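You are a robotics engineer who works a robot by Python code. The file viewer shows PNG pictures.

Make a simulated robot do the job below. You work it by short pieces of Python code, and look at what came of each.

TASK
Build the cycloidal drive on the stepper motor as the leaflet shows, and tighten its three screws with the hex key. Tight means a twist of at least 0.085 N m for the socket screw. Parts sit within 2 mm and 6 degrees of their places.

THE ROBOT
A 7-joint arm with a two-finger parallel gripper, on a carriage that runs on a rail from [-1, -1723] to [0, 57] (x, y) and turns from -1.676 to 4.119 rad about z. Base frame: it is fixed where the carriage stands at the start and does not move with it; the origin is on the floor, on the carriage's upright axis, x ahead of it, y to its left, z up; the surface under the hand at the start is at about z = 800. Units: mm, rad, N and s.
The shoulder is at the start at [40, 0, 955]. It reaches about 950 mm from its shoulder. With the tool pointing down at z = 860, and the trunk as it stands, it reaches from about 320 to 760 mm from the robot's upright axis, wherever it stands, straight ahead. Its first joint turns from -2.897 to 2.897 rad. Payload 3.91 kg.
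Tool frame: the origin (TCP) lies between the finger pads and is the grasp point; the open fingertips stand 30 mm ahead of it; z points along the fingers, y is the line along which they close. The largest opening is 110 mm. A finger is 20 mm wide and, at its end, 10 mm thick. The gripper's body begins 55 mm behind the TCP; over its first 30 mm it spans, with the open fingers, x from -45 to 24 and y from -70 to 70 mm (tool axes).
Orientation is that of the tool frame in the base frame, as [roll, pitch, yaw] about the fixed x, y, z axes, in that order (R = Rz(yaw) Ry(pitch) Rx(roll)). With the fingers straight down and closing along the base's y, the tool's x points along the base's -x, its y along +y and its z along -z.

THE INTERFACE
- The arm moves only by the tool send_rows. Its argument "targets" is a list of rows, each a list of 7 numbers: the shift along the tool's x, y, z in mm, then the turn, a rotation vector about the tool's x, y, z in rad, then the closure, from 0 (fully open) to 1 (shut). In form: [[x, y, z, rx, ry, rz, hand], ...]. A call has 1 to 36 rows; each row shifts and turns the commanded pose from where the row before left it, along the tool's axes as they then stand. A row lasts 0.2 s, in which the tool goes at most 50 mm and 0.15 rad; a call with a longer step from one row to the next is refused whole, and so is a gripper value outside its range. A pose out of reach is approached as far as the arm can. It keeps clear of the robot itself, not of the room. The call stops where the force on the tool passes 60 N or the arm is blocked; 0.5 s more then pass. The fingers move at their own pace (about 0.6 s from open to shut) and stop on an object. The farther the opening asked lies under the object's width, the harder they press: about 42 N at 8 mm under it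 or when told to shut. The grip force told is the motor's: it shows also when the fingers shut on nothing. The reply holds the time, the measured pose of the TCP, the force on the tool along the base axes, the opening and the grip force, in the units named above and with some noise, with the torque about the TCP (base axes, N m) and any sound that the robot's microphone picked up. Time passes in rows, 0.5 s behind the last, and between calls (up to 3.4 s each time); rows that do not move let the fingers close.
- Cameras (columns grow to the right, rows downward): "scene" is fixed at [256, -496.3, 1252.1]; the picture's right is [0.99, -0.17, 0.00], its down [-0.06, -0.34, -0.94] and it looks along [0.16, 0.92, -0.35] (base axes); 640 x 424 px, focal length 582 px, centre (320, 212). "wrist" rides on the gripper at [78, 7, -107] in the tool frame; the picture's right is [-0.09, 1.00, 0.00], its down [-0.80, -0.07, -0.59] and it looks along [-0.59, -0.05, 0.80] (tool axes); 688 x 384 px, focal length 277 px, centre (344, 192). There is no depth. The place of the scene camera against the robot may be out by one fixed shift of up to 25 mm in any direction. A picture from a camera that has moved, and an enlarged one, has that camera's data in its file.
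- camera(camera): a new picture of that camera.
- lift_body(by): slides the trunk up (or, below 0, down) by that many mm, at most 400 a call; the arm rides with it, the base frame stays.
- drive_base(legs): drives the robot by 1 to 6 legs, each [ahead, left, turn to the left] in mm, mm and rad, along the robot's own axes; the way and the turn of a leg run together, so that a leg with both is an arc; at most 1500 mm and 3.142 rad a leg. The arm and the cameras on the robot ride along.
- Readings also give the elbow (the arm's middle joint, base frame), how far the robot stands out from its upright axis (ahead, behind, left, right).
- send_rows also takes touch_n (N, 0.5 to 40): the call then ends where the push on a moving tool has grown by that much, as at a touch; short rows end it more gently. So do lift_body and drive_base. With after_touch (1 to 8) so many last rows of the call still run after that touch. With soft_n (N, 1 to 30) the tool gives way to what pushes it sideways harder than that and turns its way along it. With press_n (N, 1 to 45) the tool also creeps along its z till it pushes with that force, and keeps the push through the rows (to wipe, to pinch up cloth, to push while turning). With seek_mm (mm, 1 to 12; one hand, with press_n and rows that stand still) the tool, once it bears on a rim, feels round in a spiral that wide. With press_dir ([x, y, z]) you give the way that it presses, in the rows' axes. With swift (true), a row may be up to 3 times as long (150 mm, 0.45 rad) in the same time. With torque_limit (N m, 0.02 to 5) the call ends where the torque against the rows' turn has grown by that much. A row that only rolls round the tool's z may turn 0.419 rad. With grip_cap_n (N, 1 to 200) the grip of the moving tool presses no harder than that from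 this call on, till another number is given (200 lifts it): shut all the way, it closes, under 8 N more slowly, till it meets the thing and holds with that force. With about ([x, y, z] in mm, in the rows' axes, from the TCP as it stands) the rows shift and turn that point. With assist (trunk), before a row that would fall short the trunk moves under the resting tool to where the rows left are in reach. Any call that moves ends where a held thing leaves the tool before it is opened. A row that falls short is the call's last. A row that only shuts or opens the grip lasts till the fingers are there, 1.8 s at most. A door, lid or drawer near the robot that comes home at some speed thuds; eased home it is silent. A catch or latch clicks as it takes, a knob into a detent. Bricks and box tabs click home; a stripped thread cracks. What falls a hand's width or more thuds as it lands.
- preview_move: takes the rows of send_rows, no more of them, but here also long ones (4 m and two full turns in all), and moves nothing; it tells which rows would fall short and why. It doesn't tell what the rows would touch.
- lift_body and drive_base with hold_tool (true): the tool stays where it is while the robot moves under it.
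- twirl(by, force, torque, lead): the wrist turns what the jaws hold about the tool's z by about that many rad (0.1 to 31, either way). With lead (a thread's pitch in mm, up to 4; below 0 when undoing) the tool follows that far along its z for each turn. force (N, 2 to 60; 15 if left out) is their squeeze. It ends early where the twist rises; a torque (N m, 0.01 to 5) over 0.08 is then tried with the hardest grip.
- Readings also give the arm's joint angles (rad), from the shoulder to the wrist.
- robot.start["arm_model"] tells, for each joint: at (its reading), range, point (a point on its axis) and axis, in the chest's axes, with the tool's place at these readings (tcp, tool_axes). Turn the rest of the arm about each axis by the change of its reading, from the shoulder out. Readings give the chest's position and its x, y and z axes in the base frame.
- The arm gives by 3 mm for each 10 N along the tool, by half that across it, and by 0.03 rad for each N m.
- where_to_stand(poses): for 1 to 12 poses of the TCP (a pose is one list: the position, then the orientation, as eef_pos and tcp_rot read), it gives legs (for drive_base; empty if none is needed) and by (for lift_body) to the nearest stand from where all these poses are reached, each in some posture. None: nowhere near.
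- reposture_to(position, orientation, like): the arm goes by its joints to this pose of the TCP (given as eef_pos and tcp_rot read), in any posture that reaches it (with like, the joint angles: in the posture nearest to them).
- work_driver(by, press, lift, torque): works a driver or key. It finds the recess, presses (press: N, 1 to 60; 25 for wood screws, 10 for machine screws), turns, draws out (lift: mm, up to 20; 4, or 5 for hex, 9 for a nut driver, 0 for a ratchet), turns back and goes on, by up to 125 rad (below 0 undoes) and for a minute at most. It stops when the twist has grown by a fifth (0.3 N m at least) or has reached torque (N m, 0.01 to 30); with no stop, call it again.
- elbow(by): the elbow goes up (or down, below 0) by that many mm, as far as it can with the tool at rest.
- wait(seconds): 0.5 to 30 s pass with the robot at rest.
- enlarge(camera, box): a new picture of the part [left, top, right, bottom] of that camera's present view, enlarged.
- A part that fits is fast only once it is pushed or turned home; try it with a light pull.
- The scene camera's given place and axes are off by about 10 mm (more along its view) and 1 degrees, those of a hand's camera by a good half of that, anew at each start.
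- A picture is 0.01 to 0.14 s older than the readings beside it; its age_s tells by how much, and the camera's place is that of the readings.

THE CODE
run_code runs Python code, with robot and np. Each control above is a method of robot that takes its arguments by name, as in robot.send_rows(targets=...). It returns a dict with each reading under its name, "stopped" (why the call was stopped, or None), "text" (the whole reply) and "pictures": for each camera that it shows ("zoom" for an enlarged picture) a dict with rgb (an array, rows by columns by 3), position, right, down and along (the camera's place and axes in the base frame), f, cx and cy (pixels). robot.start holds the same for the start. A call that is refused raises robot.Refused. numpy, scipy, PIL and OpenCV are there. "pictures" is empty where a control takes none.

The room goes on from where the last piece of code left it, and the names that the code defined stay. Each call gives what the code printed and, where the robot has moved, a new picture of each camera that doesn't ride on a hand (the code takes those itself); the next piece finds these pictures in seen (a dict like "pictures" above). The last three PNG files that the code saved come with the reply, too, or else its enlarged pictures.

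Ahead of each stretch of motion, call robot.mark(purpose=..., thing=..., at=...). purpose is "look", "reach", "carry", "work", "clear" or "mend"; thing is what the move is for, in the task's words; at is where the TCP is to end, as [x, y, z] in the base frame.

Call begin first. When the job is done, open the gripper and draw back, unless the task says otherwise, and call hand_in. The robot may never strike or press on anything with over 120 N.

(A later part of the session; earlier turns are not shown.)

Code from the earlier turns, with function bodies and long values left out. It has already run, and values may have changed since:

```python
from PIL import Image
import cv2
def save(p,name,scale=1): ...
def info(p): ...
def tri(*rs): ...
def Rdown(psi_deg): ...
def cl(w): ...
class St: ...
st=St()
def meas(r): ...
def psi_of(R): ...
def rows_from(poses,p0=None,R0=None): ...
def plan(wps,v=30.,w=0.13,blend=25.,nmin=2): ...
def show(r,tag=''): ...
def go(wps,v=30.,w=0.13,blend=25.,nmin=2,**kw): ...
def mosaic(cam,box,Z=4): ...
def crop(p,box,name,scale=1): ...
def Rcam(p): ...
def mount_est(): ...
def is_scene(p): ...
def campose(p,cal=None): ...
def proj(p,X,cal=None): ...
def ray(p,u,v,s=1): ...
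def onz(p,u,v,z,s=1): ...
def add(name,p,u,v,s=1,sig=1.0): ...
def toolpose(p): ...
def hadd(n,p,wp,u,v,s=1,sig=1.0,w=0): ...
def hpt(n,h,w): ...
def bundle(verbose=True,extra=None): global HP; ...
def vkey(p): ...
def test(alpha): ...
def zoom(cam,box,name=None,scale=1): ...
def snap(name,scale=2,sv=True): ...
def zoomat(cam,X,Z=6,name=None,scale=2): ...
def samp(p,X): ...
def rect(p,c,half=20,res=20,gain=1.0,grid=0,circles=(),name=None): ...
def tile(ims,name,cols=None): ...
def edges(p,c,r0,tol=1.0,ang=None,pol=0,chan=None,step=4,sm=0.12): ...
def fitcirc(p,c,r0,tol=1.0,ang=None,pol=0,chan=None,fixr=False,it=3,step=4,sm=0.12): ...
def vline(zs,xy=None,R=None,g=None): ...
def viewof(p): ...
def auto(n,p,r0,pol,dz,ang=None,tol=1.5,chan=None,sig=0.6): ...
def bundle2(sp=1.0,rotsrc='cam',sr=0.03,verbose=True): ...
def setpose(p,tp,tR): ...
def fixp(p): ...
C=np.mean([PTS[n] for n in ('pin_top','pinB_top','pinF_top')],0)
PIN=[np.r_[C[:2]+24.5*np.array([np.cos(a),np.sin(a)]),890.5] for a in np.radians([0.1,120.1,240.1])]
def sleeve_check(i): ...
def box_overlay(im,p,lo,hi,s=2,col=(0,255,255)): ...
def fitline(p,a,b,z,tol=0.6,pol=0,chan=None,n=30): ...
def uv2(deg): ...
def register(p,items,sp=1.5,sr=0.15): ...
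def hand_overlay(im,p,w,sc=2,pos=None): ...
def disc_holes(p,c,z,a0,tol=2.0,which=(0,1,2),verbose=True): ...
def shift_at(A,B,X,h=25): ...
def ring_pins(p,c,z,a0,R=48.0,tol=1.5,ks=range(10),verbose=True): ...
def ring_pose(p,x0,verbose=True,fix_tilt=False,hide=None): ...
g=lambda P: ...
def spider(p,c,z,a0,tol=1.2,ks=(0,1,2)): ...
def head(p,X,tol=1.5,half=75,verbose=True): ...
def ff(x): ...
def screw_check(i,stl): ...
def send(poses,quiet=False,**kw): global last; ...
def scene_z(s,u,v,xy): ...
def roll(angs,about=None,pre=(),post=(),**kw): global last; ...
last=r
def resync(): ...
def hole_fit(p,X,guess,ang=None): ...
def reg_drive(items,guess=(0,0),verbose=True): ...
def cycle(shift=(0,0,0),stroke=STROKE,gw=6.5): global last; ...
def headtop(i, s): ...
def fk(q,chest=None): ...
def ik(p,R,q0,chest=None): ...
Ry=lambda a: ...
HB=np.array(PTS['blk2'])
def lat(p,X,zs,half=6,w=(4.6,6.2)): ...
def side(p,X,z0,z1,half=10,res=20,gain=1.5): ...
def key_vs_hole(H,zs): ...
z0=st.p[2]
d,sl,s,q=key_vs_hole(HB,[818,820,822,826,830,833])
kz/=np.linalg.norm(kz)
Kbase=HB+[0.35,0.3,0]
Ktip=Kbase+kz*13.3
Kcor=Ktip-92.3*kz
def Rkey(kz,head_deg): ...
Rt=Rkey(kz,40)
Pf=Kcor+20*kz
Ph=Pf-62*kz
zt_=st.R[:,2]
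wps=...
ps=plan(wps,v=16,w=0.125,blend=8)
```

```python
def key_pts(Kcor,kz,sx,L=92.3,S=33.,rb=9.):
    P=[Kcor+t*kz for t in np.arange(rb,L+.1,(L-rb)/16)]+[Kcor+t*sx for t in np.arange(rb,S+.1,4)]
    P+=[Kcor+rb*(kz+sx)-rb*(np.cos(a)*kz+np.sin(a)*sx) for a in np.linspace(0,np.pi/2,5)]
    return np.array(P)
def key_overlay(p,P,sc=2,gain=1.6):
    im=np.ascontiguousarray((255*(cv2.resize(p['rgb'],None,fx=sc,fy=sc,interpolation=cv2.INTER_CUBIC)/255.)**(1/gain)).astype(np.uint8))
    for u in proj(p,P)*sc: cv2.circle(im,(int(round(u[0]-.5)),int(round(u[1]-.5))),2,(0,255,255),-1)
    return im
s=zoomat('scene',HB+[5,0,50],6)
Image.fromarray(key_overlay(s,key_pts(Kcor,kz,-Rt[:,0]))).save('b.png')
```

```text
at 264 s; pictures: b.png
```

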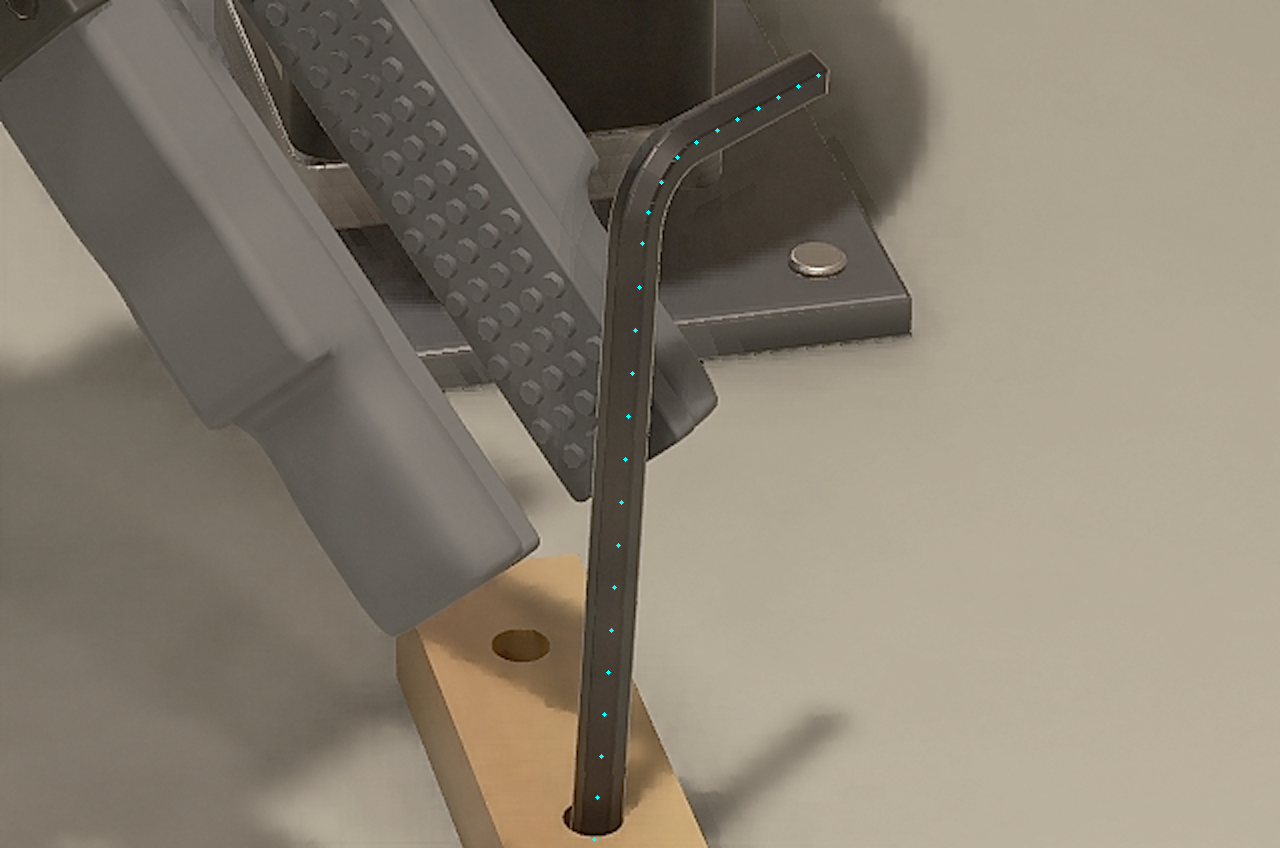

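```python
Kcor=Kcor+[-0.5,0.2,0]; kz=(Ktip-Kcor)/np.linalg.norm(Ktip-Kcor); Rt=Rkey(kz,40); Pf=Kcor+20*kz; Ph=Pf-62*kz
wps=[(st.p-24*zt_+[-2,2,0],Rdown(-48)@Ry(-43),cl(24)),(np.array([396,146,938.]),Rdown(-8)@Ry(-20),cl(24)),(Ph+[-3,1,7],Rkey(kz,34)@Ry(-3),cl(24)),(Ph+6*kz,Rt,cl(24)),(Pf-10*kz,Rt,cl(24))]
robot.mark(purpose='reach',thing='hex key',at=[float(v) for v in Pf])
r=go(wps,v=16,w=0.125,blend=8); print(r['joint angles'])
p=snap('v25'); s=zoomat('scene',HB+[5,0,45],5)
im=key_overlay(s,key_pts(Kcor,kz,-Rt[:,0])); hand_overlay(im,s,24); Image.fromarray(im).save('b.png')
q=zoomat('wrist',Kcor+kz*35,3); Image.fromarray(key_overlay(q,key_pts(Kcor,kz,-Rt[:,0]))).save('a.png')
```

```text
t 268.6 pos [419.6 130.8 881.1] cmd [420.63 131.11 881.95] psi 40.20 rerr(deg) [-0.1  -0.04  0.19] F [0.1, -0.2, 1.5] M [-0.02, 0.02, 0.02] w 23.9 gf 0.1 stop None
[-0.632, 0.422, -0.483, 2.178, 0.223, 0.689, -0.705]
at 269 s; pictures: scene, w.png, b.png, a.png
```

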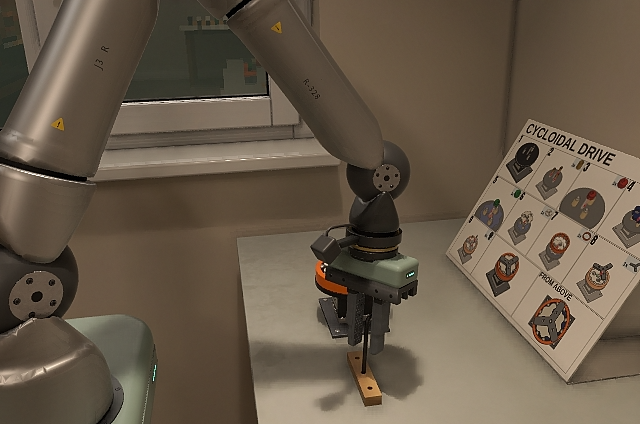

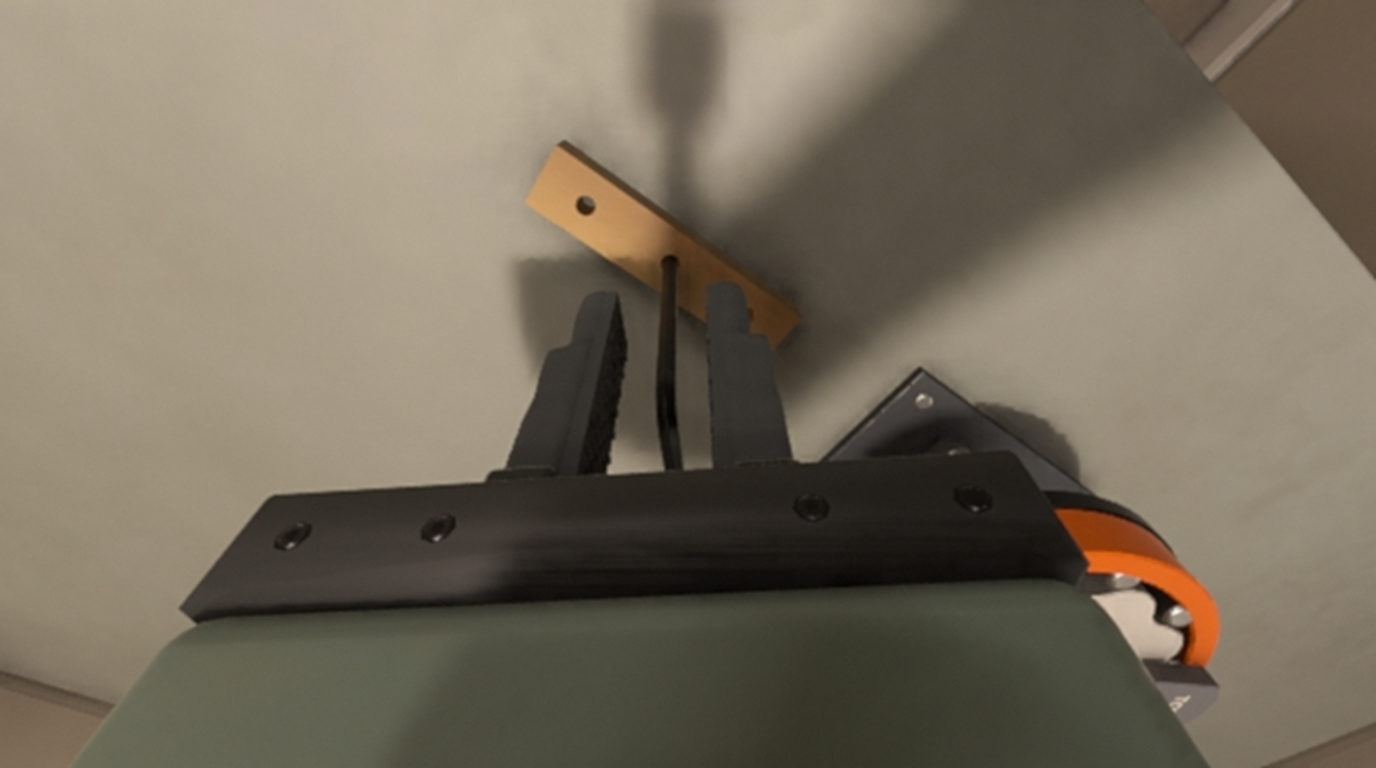

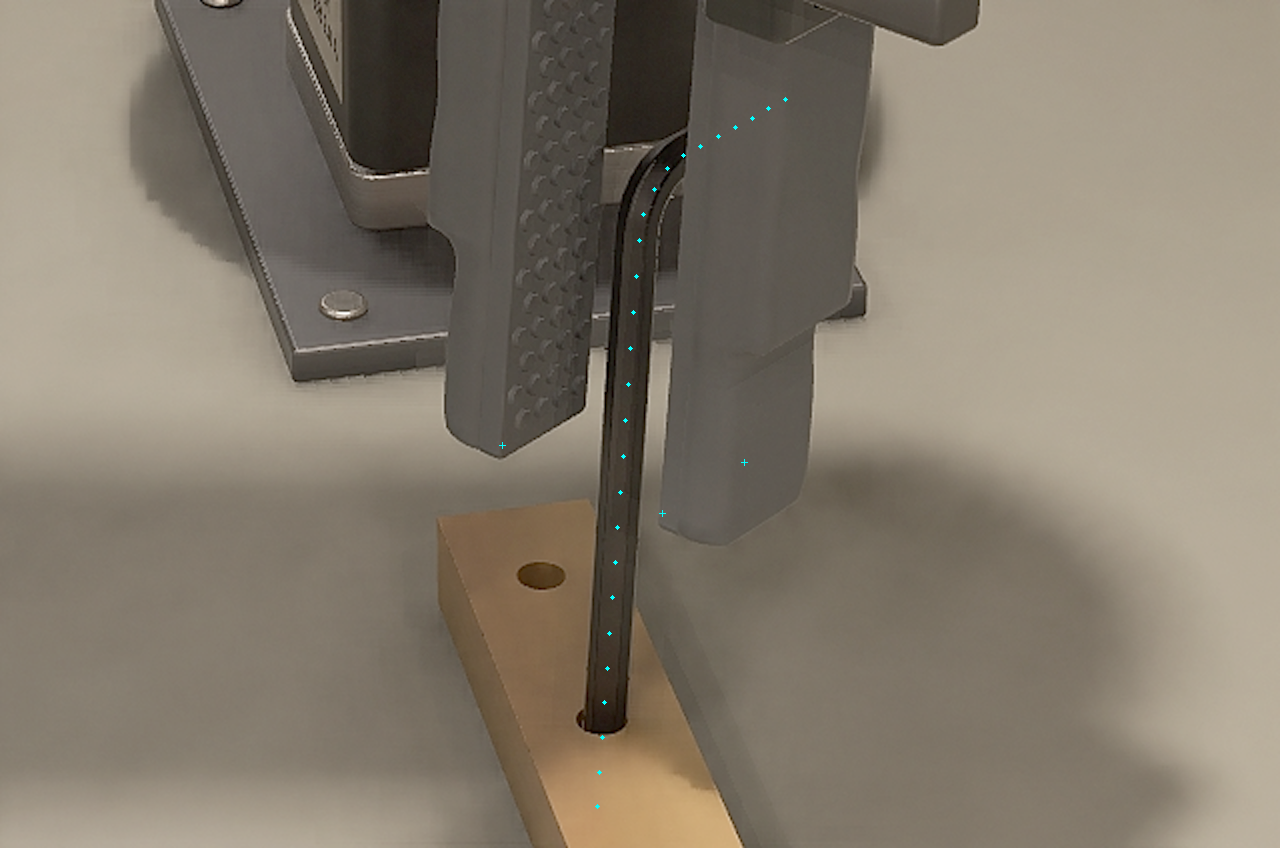

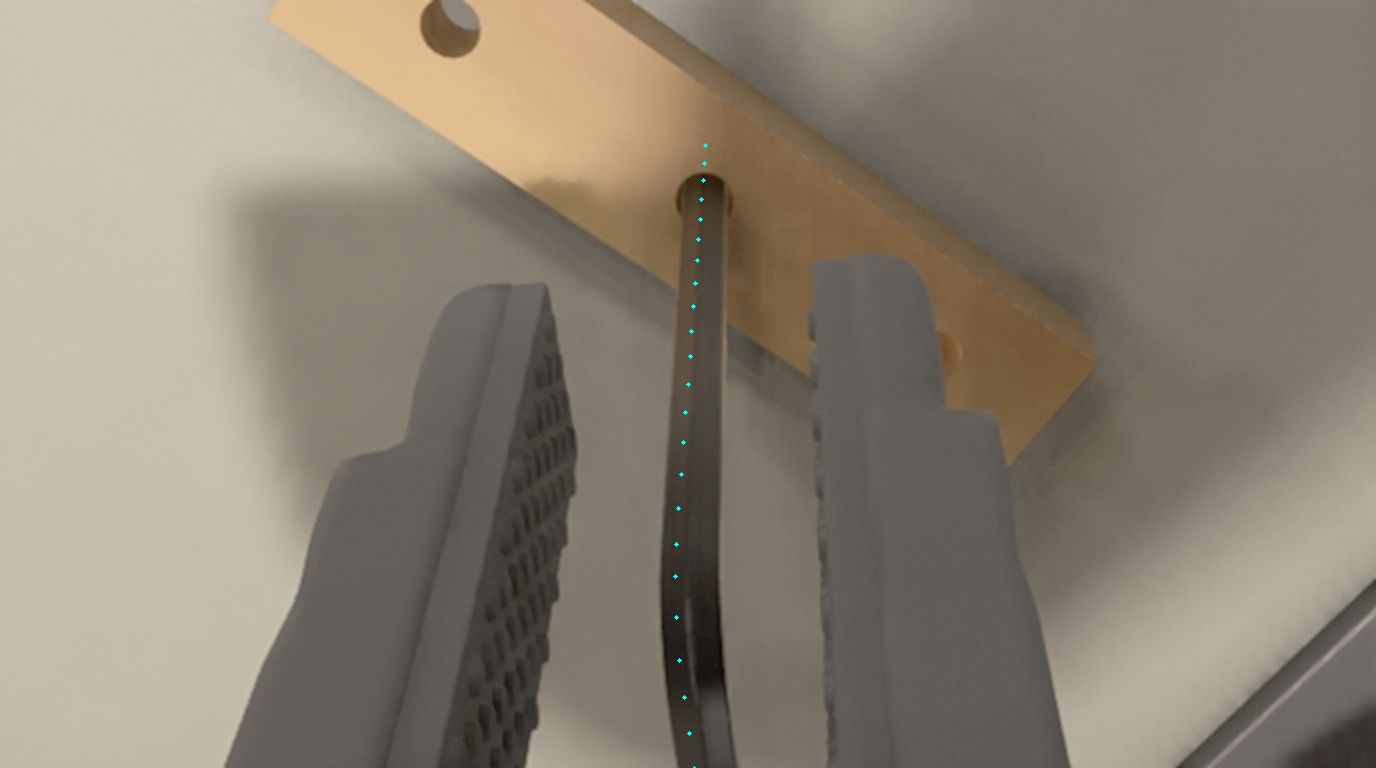

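```python
st.p=st.p-0.3*st.R[:,1]+[0,0,-1.3]
Kcor=np.array([421.25,132.5,891.9]); Ktip=np.array([414.1,125.75,800.1]); kz=(Ktip-Kcor)/np.linalg.norm(Ktip-Kcor); Rt=Rkey(kz,41); Pf=Kcor+20*kz
r=send([(Pf-5*kz,Rt,cl(20)),(Pf-1*kz,Rt,cl(16)),(Pf,Rt,cl(12))])
s=zoomat('scene',HB+[5,0,45],5)
im=key_overlay(s,key_pts(Kcor,kz,-Rt[:,0])); hand_overlay(im,s,12); Image.fromarray(im).save('b.png')
q=zoomat('wrist',Kcor+kz*45,3); Image.fromarray(key_overlay(q,key_pts(Kcor,kz,-Rt[:,0]))).save('a.png')
```

```text
t 269.8 pos [420.5 130.8 870. ] cmd [419.7  131.04 872.01] psi 41.17 rerr(deg) [-0.06  0.05  0.2 ] F [-0.2, -0.7, -0.4] M [0.02, 0.02, 0.02] w 11.6 gf 0.0 stop None
at 270 s; pictures: scene, b.png, a.png
```

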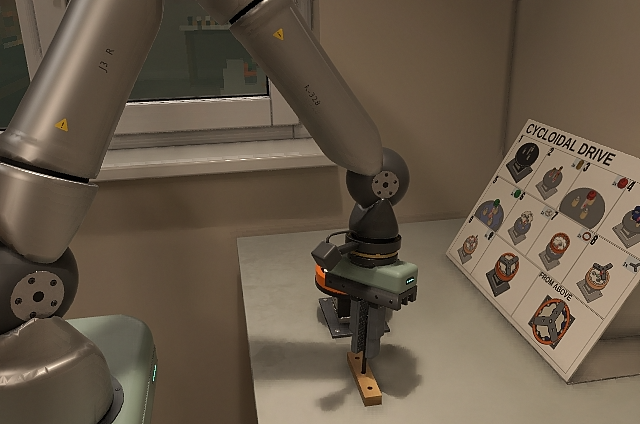

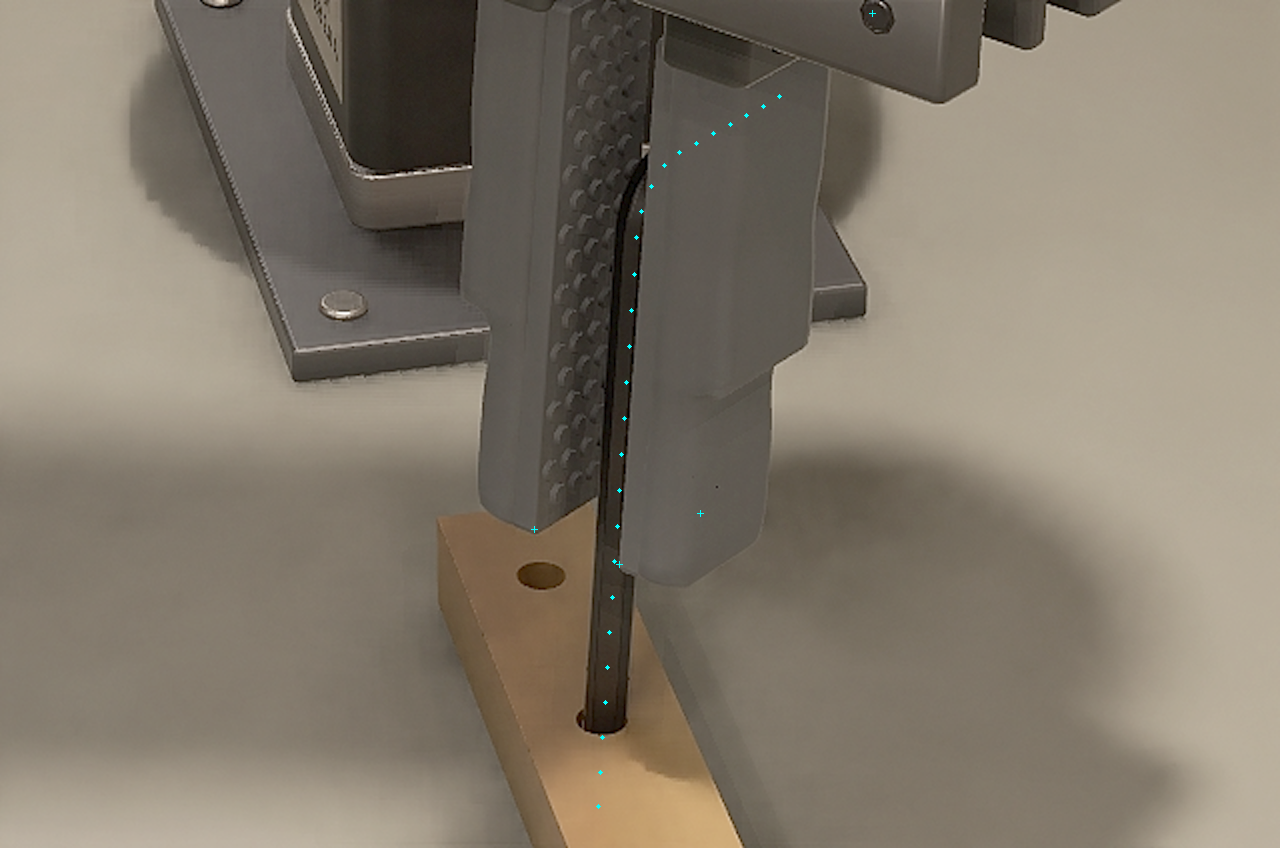

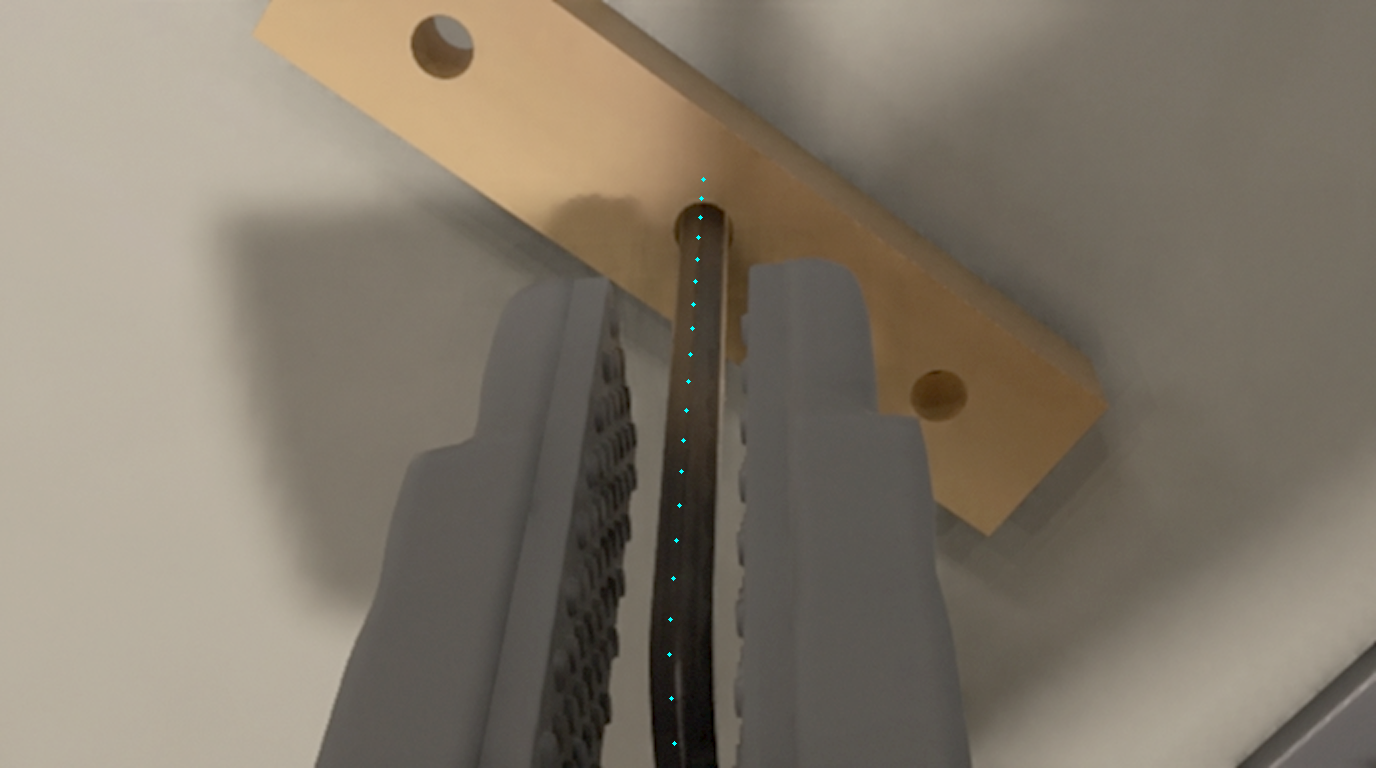

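```python
st.p=st.p-0.7*st.R[:,1]
r=send([(Pf,Rt,cl(6)),(Pf,Rt,1.0),(Pf,Rt,1.0)],grip_cap_n=200)
TOPG=(st.p.copy(),st.R.copy())
s=zoomat('scene',HB+[5,0,45],5)
im=key_overlay(s,key_pts(Kcor,kz,-Rt[:,0])); hand_overlay(im,s,r['width']); Image.fromarray(im).save('b.png')
q=zoomat('wrist',Kcor+kz*55,4); Image.fromarray(key_overlay(q,key_pts(Kcor,kz,-Rt[:,0]))).save('a.png')
```

```text
t 271.0 pos [419.1 131.6 871.3] cmd [419.7  131.04 872.01] psi 41.23 rerr(deg) [ 0.01 -0.11  0.26] F [2.8, -0.8, 0.4] M [-0.05, -0.14, 0.02] w 4.4 gf 42.0 stop None
at 271 s; pictures: scene, b.png, a.png
```

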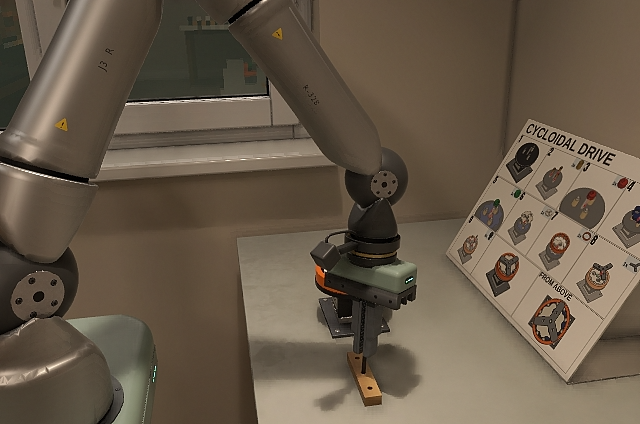

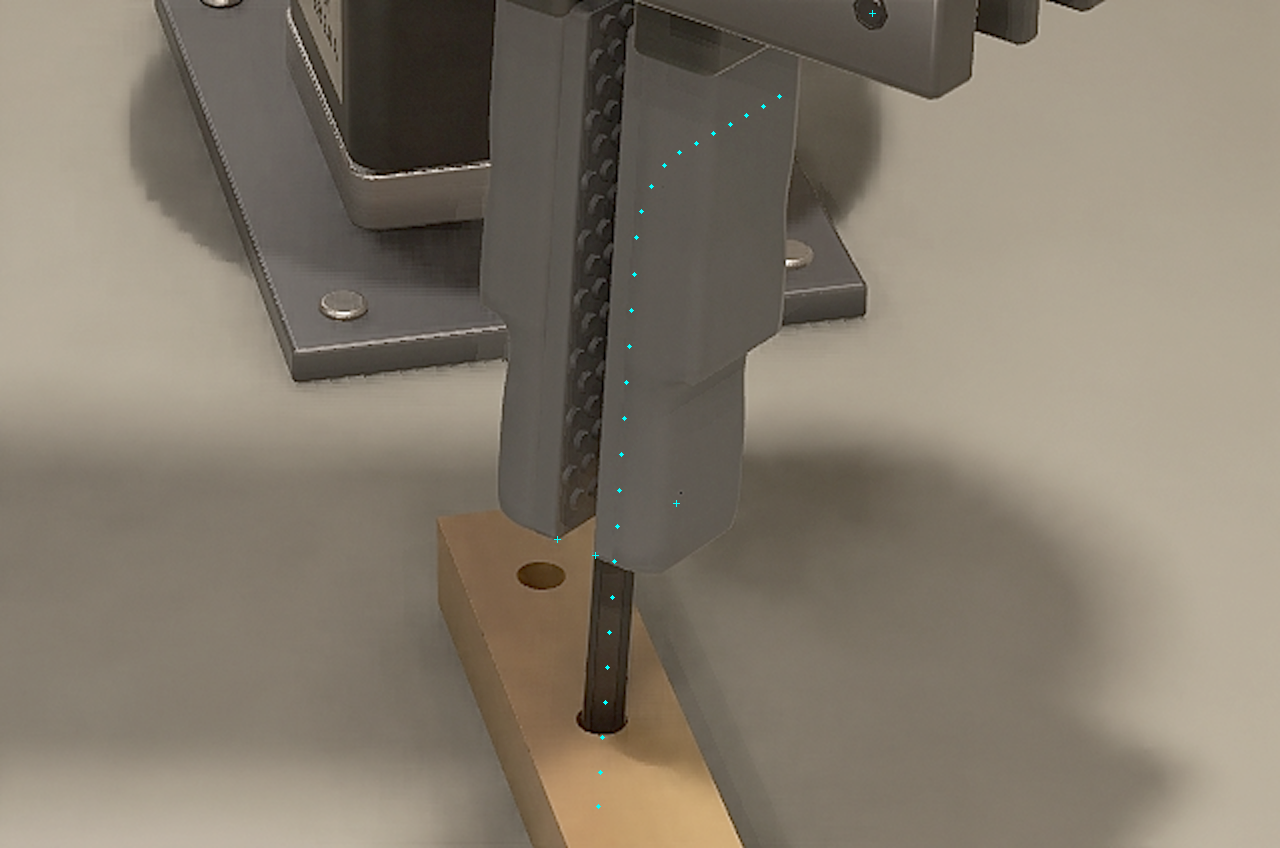

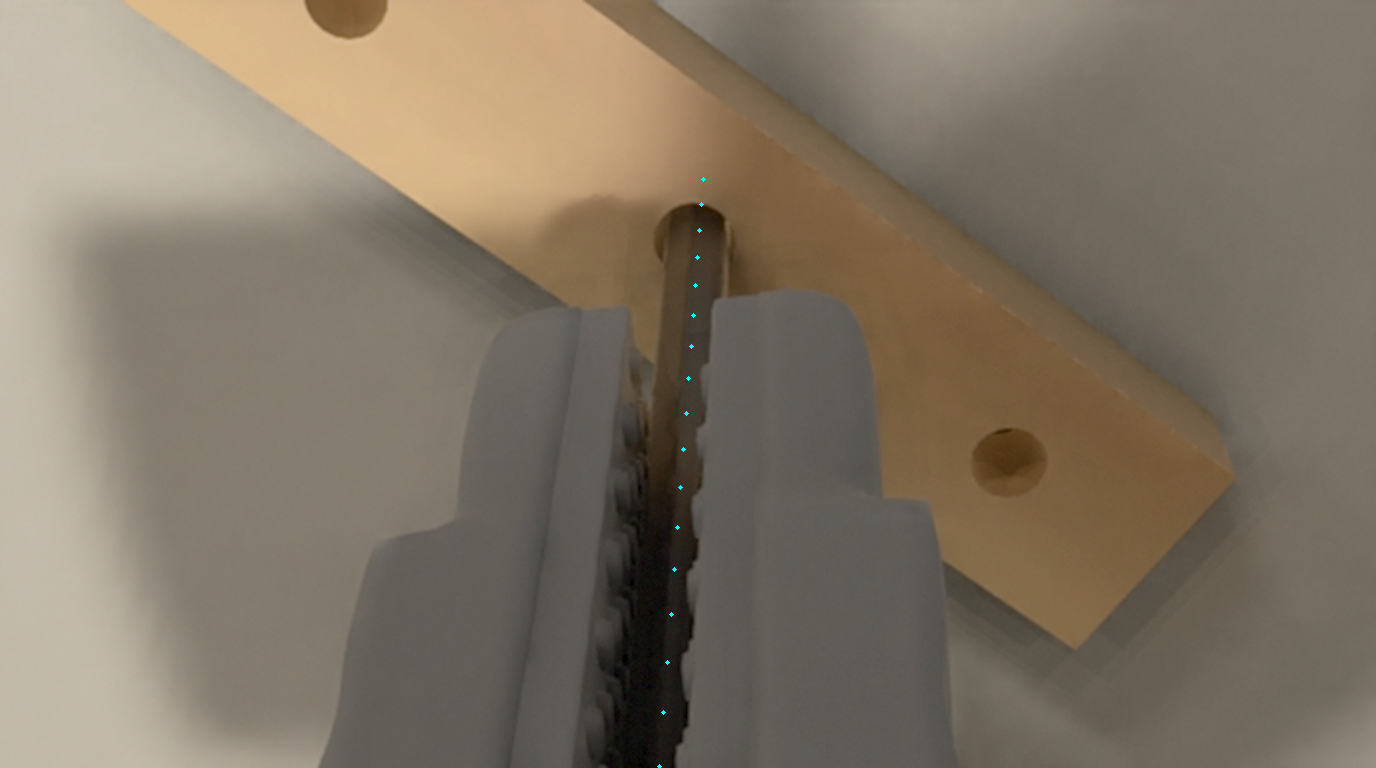

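```python
TIP=np.array([0,0,72.3])
st.p=st.p-[0.35,-0.1,0]
P2=np.r_[PIN[2][:2],902.9+9+72.3]
robot.mark(purpose='carry',thing='hex key',at=[float(PIN[2][0]),float(PIN[2][1]),972.])
ps0=[(Pf-a*kz,Rt,1.0) for a in (1.5,5,10,17)]
p_save,R_save=st.p.copy(),st.R.copy()
st.p=ps0[-1][0]
ps1=plan([(Pf-40*kz,Rkey(kz,48),1.0),(np.array([424,190,985.]),Rdown(100),1.0),(P2+[0,-12,12],Rdown(143),1.0),(P2,Rdown(150),1.0)],v=22,w=0.135,blend=14)
st.p=p_save
for a in ps0+ps1: print(np.round(a[0]+a[1]@TIP),round(psi_of(a[1])))
r=send(ps0+ps1); print(r['joint angles'])
q=zoomat('wrist',[*C[:2],903],4,'w.png')
s=zoomat('scene',[*C[:2],910],6,'b.png')
tile([rect(q,[*C[:2],902.9],40,12,1.8,grid=5,circles=[(*PIN[j][:2],4.8) for j in range(3)])],'a.png')
```

```text
[414. 126. 802.] 41
[414. 126. 805.] 41
[415. 126. 810.] 41
[415. 127. 817.] 41
[416. 128. 826.] 44
[417. 131. 842.] 50
[419. 139. 853.] 58
[420. 148. 864.] 65
[421. 157. 874.] 73
[422. 166. 885.] 80
[423. 175. 896.] 88
[424. 185. 906.] 96
[424. 196. 913.] 103
[425. 209. 916.] 111
[426. 222. 918.] 119
[426. 235. 920.] 126
[427. 248. 922.] 134
[428. 261. 922.] 142
[428. 272. 916.] 148
[428. 276. 912.] 150
 t 275.4 pos [427.  276.9 984.4] cmd [427.95 275.9  984.2 ] psi 150.15 rerr(deg) [0.06 0.03 0.15] F [0.1, -0.2, -0.8] M [0.01, -0.04, 0.05] w 4.4 gf 41.6 stop None
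[-0.658, 0.276, -0.168, 1.965, 0.058, 0.906, -2.157]
at 275 s; pictures: scene, w.png, b.png, a.png
```

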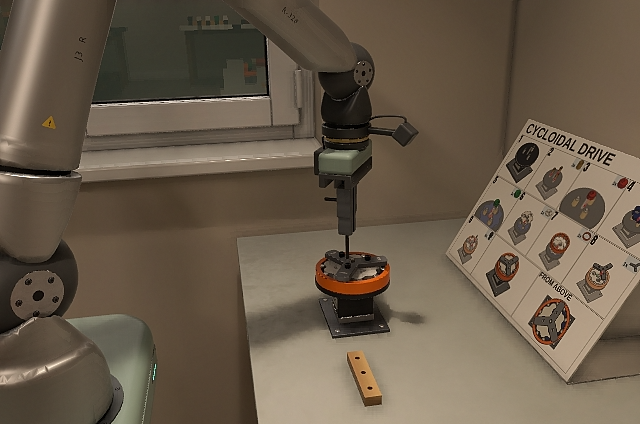

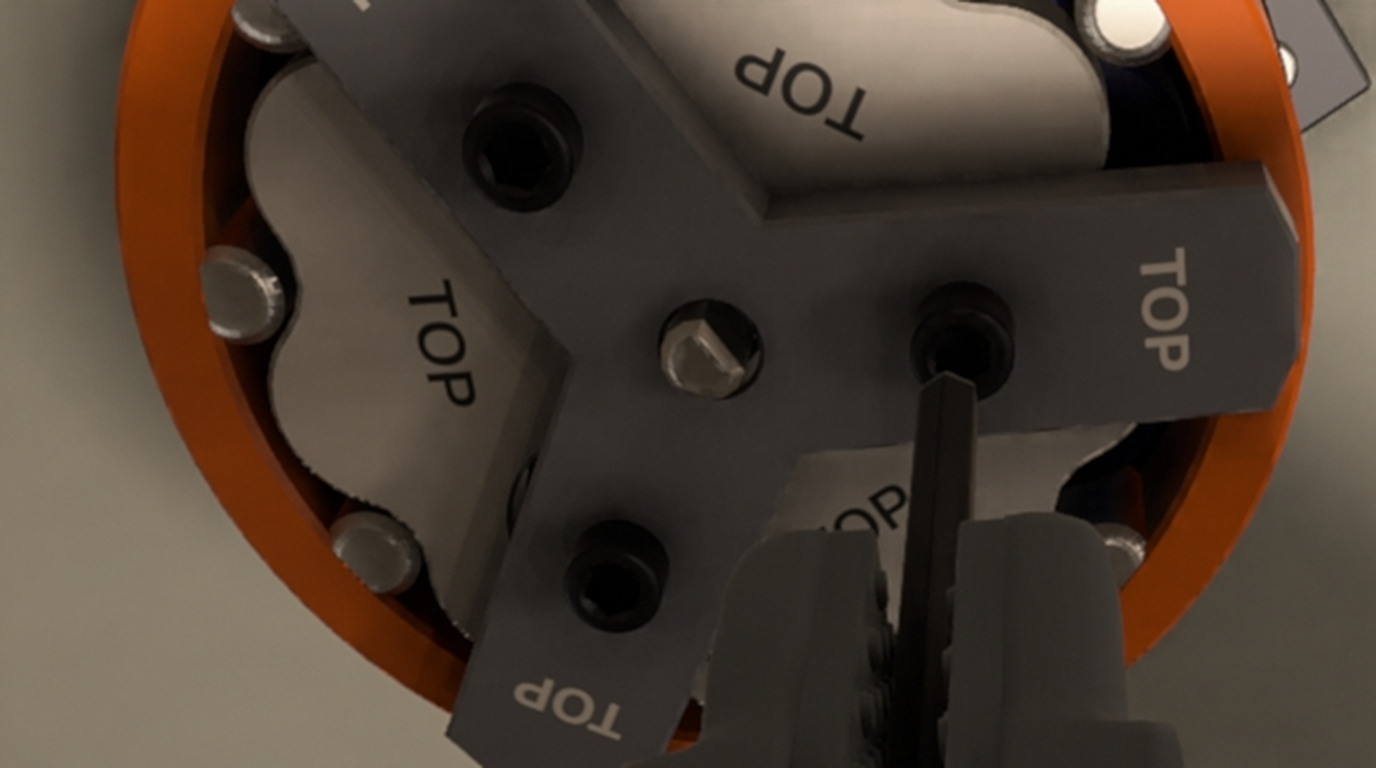

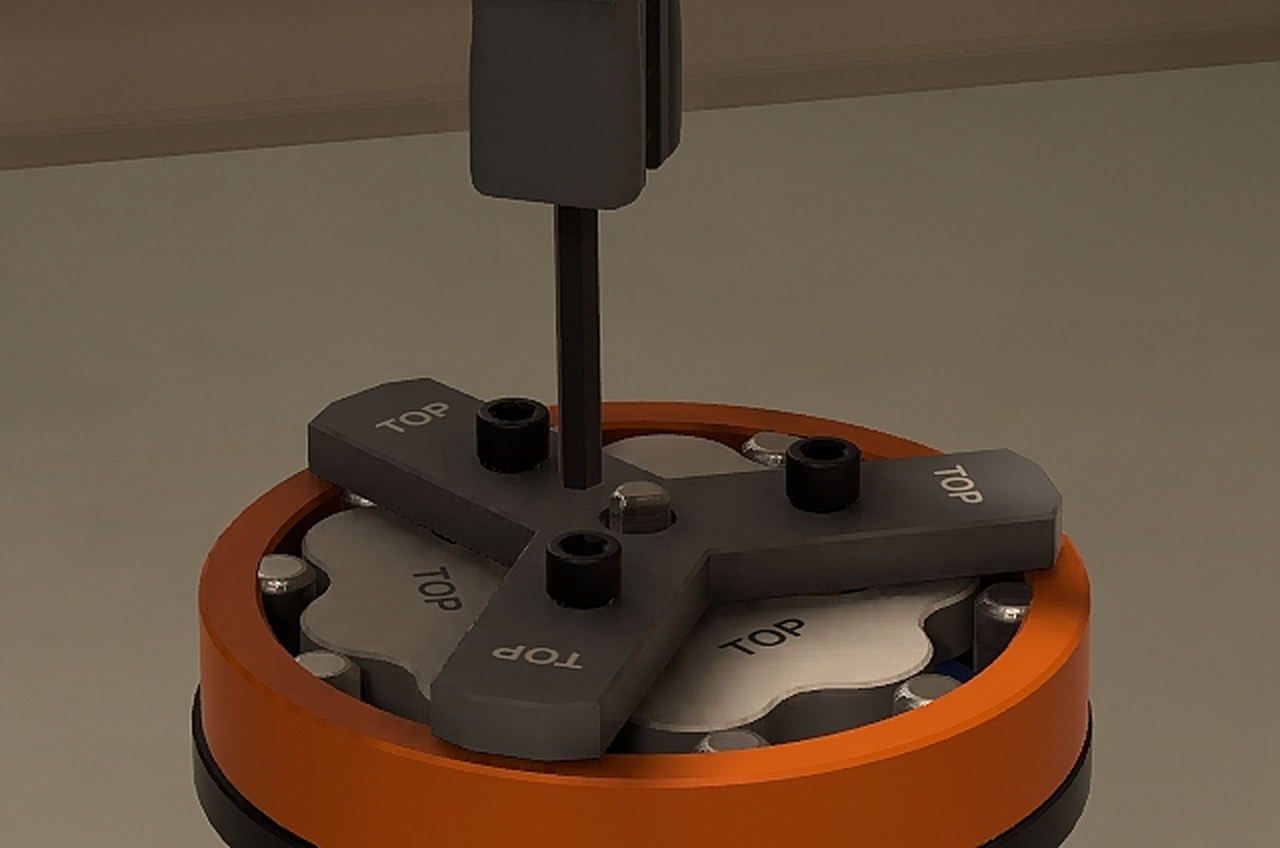

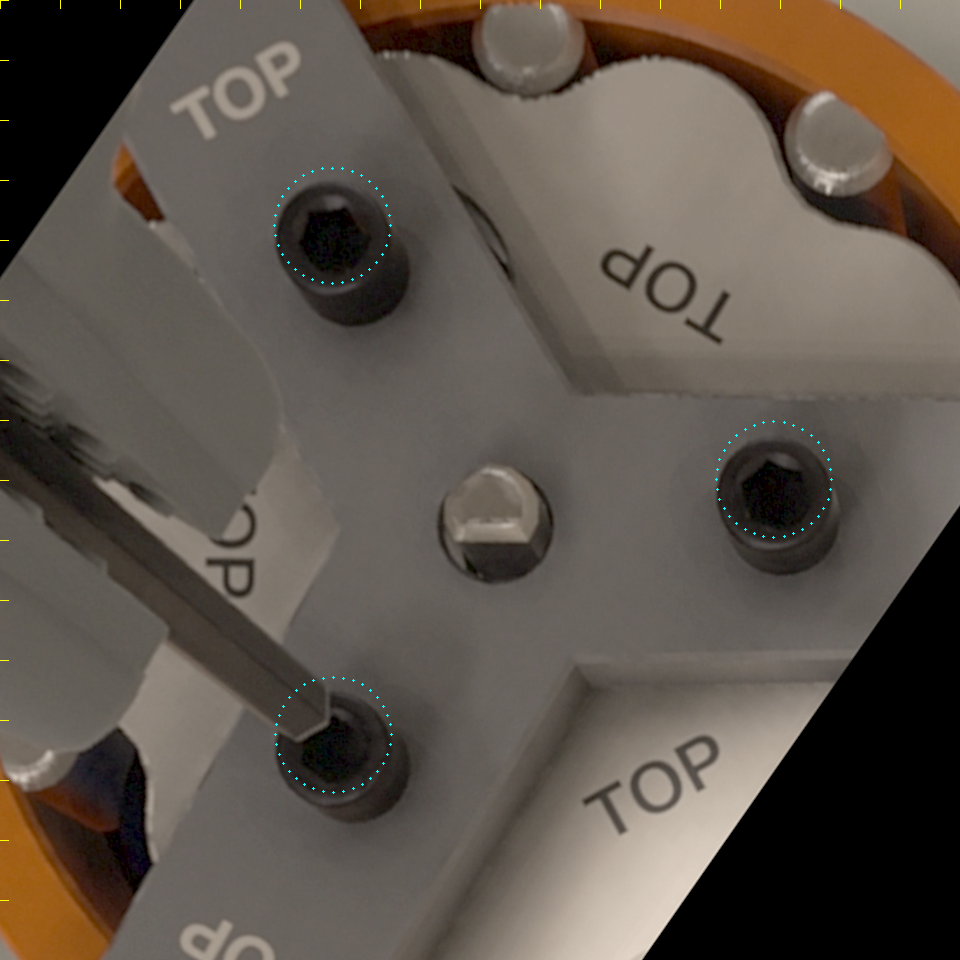

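```python
def zavg(cam,X,Z=6,n=4):
    ps_=[zoomat(cam,X,Z) for _ in range(n)]; p=dict(ps_[0]); p['rgb']=np.mean([a['rgb'].astype(np.float32) for a in ps_],0).round().astype(np.uint8); return p
def hexfit(p,c,z_):
    # hexagon of the socket: dark inside, lighter chamfer; returns centre, corner heading mod 60
    img=cv2.GaussianBlur(p['rgb'].astype(np.float32).mean(2),(0,0),0.7)
    def score(x,edges_=range(6)):
        tot=0; t=np.linspace(-1.15,1.15,11)
        for k in edges_:
            a=np.radians(x[2]+30+60*k); n=np.array([np.cos(a),np.sin(a)]); e=np.array([-n[1],n[0]])
            v=[]
            for off in (2.35,2.8):
                P=x[:2]+off*n+t[:,None]*e; uv=proj(p,np.c_[P,np.full(len(t),z_)])
                v.append(np.log(4+cv2.remap(img,(uv[None,:,0]-.5).astype(np.float32),(uv[None,:,1]-.5).astype(np.float32),cv2.INTER_LINEAR)))
            tot+=np.clip(v[1]-v[0],-.1,.5).mean()
        return tot
    best=max(((score(np.array([c[0]+dx,c[1]+dy,a])),dx,dy,a) for dx in np.arange(-.45,.46,.15) for dy in np.arange(-.45,.46,.15) for a in np.arange(0,60,3.)))
    from scipy.optimize import minimize
    x0=np.array([c[0]+best[1],c[1]+best[2],best[3]]); sol=minimize(lambda x:-score(x*[1,1,20]),x0/[1,1,20],method='Nelder-Mead',options=dict(initial_simplex=x0/[1,1,20]+np.r_[np.zeros((1,3)),np.eye(3)*.1]))
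    x=sol.x*[1,1,20]; return x[:2],x[2]%60,-sol.fun
def hexdraw(im,c,hc,an,half,res):
    for k in range(6):
        a=np.radians(an+60*k); cv2.circle(im,(int((hc[0]+2.95*np.cos(a)-c[0]+half)*res),int((c[1]-hc[1]-2.95*np.sin(a)+half)*res)),2,(255,0,255),-1)
    return im
def key_vs_head(i,ht,ztip,guess=(0,0),hexa=True):
    H=np.r_[PIN[i][:2],ht]; s=zavg('scene',H+[0,0,14],6,2); q=zavg('wrist',H+[0,0,8],6,4); ims=[]
    zs=ztip+np.array([3.5,5,6.5,8,10,12,14])
    n1,o1=lat(s,H,np.r_[zs,ztip+np.array([20,25,30])],half=7); _,h1=lat(s,H,ht-np.array([2.5,3.2,4.0]),half=8,w=(9.0,10.4))
    n2,o2=lat(q,H,zs,half=7)
    o,_=campose(q); a_=np.degrees(np.arctan2(*(H-o)[1::-1])); X=H-[0,0,.5]
    h=fitcirc(q,X+np.r_[guess,0],4.8,1.5,list(range(0))or(a_-100,a_+100),1,fixr=True); h=fitcirc(q,h[0],4.8,.5,(a_-100,a_+100),1,fixr=True)
    print('scene bar',o1.T,'head',h1.T); print('wrist bar',o2.T,'head',h[0]-X,h[1:])
    b=np.array([np.median(o1[:,0])-np.median(h1[:,0]),np.median(o2[:,0])-(h[0]-X)[:2]@n2]); d=np.linalg.solve(np.array([n1,n2]),b); print('lateral',b,'key - head',d)
    im=rect(q,X,8,40,2.6,grid=1,circles=[(*h[0][:2],4.8)]); an=None
    if hexa:
        hc,an,sc=hexfit(q,h[0][:2],ht-.55); print('hex',hc-h[0][:2],an,sc); hexdraw(im,X,hc,an,8,40)
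    tile([side(s,H,ht-8,ht+24,half=8,gain=2.2),side(q,H,ht-8,ht+24,half=8,gain=2.2),im],'a.png')
    return d,an,h[0]-X,s,q
d,an,hq,s,q=key_vs_head(2,902.9,911.9,guess=(0,-1.1))
x=reg_drive({0:902.9,1:902.9},guess=(0,-1.2))
```

```text
scene bar [[-0.35 -0.32 -0.42 -0.62 -0.57 -0.58 -0.61 -0.67 -0.7  -0.83]
 [ 5.14  5.12  4.8   5.32  5.38  5.36  5.34  5.5   5.44  5.42]] head [[-0.15 -0.15 -0.16]
 [ 9.54  9.54  9.52]]
wrist bar [[0.16 0.15 0.16 0.16 0.14 0.14 0.14]
 [4.96 4.94 4.96 4.96 4.96 4.96 4.96]] head [-0.23 -1.17  0.  ] (4.8, 0.011, 34)
lateral [-0.44  1.19] key - head [-0.09  1.63]
hex [-0.02 -0.02] 17.826673297282145 2.4393391609191895
0 902.9 [-0.09 -1.1   0.  ] (4.8, 0.034, 25)
1 902.9 [-0.27 -1.08  0.  ] (4.8, 0.074, 31)
hand offset [ 0.08  1.23 -0.36] rot [ 0.01 -0.   -0.02] res [0.05 0.05]
at 275 s; pictures: a.png
```

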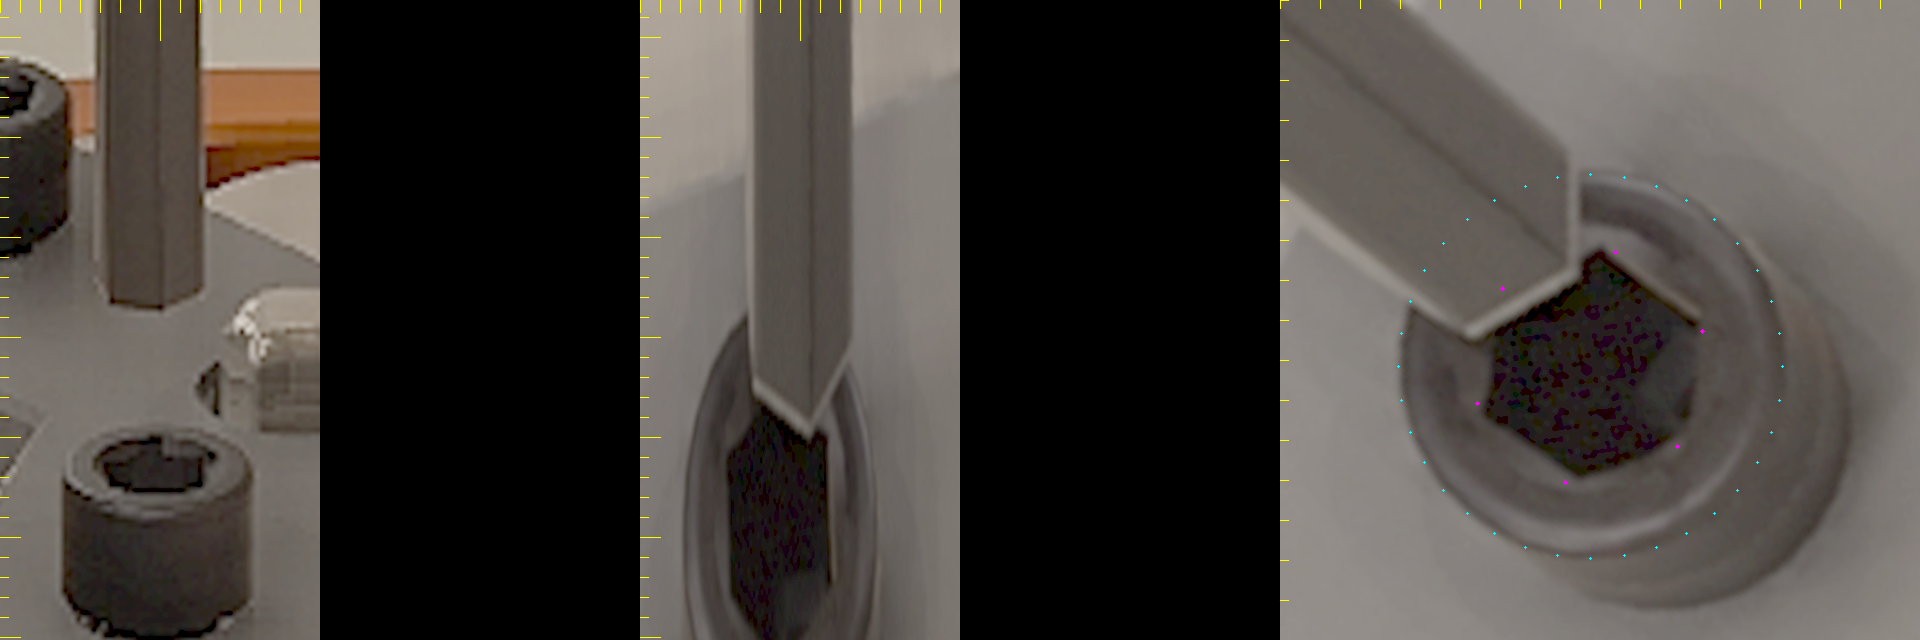

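```python
def hexfit(p,c,z_):
    img=cv2.GaussianBlur(p['rgb'].astype(np.float32).mean(2),(0,0),0.5); t=np.linspace(-1.2,1.2,13)
    def score(x):
        a=np.radians(x[2]+30+60*np.arange(6)); n=np.c_[np.cos(a),np.sin(a)]; e=np.c_[-n[:,1],n[:,0]]; v=[]
        for off in (x[3]-.13,x[3]+.13):
            P=x[:2]+off*n[:,None]+t[None,:,None]*e[:,None]; uv=proj(p,np.concatenate([P,np.full((6,len(t),1),z_)],-1))
            v.append(np.log(3+cv2.remap(img,(uv[...,0]-.5).astype(np.float32),(uv[...,1]-.5).astype(np.float32),cv2.INTER_LINEAR)))
        return np.clip(v[1]-v[0],-.1,.8).mean(1).sum()
    best=max(((score(np.array([c[0]+dx,c[1]+dy,a,2.45])),dx,dy,a) for dx in np.arange(-.3,.31,.1) for dy in np.arange(-.3,.31,.1) for a in np.arange(0,60,3.)))
    from scipy.optimize import minimize
    S_=np.array([1,1,20,1.]); x0=np.array([c[0]+best[1],c[1]+best[2],best[3],2.45])/S_
    sol=minimize(lambda x:-score(x*S_),x0,method='Nelder-Mead',options=dict(initial_simplex=x0+np.r_[np.zeros((1,4)),np.eye(4)*.08]))
    x=sol.x*S_; return x[:2],x[2]%60,(-sol.fun,x[3])
print(hexfit(q,PIN[2][:2]+hq[:2],902.35))
SOCK={}
for i in (0,1):
    qq=zavg('wrist',np.r_[PIN[i][:2],903],6,4); f=hexfit(qq,PIN[i][:2]+[-.2,-1.1],902.35); print(i,f); SOCK[i]=f[1]
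st.p=st.p+x[:3]
TIP=np.array([-0.2,-0.25,72.7])
Rn=Rdown(145); tgt=np.r_[PIN[2][:2],902.9+1.3]-Rn@TIP
robot.mark(purpose='reach',thing='front screw',at=[float(v) for v in tgt-[0,0,4.5]])
r=send(vline([tgt[2]+3.5,tgt[2]+1,tgt[2]],xy=tgt[:2],R=Rn))
d,an,hq,s,q=key_vs_head(2,902.9,904.2,hexa=False)
```

```text
(array([427.79, 274.71]), np.float64(24.21203141705711), (np.float64(3.628758430480957), np.float64(2.5140983946030557)))
0 (array([464.66, 296.09]), np.float64(38.66890493155392), (np.float64(4.042026042938232), np.float64(2.5675971757448597)))
1 (array([427.69, 317.38]), np.float64(7.650682166201528), (np.float64(3.6463775634765625), np.float64(2.509506807344571)))
 t 276.3 pos [427.6 274.9 976.9] cmd [427.97 275.58 976.9 ] psi 145.05 rerr(deg) [-0.07  0.05  0.05] F [-0.2, -0.7, 0.5] M [0.0, -0.03, -0.02] w 4.4 gf 42.3 stop None
scene bar [[ 0.33  0.4   0.7   0.16  0.16  0.09  0.57 -0.08 -0.02 -0.26]
 [ 5.42  5.48  6.04  4.96  4.96  4.94  5.94  5.24  5.08  5.24]] head [[-0.14 -0.14 -0.16]
 [ 9.56  9.56  9.52]]
wrist bar [[-0.99 -0.74 -0.15 -0.11 -0.05 -0.06 -0.07]
 [ 6.18  5.96  6.06  4.9   4.98  4.96  4.98]] head [-0.18  0.29  0.  ] (4.8, 0.028, 31)
lateral [ 0.3  -0.19] key - head [ 0.2  -0.47]
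at 276 s; pictures: scene, a.png
```

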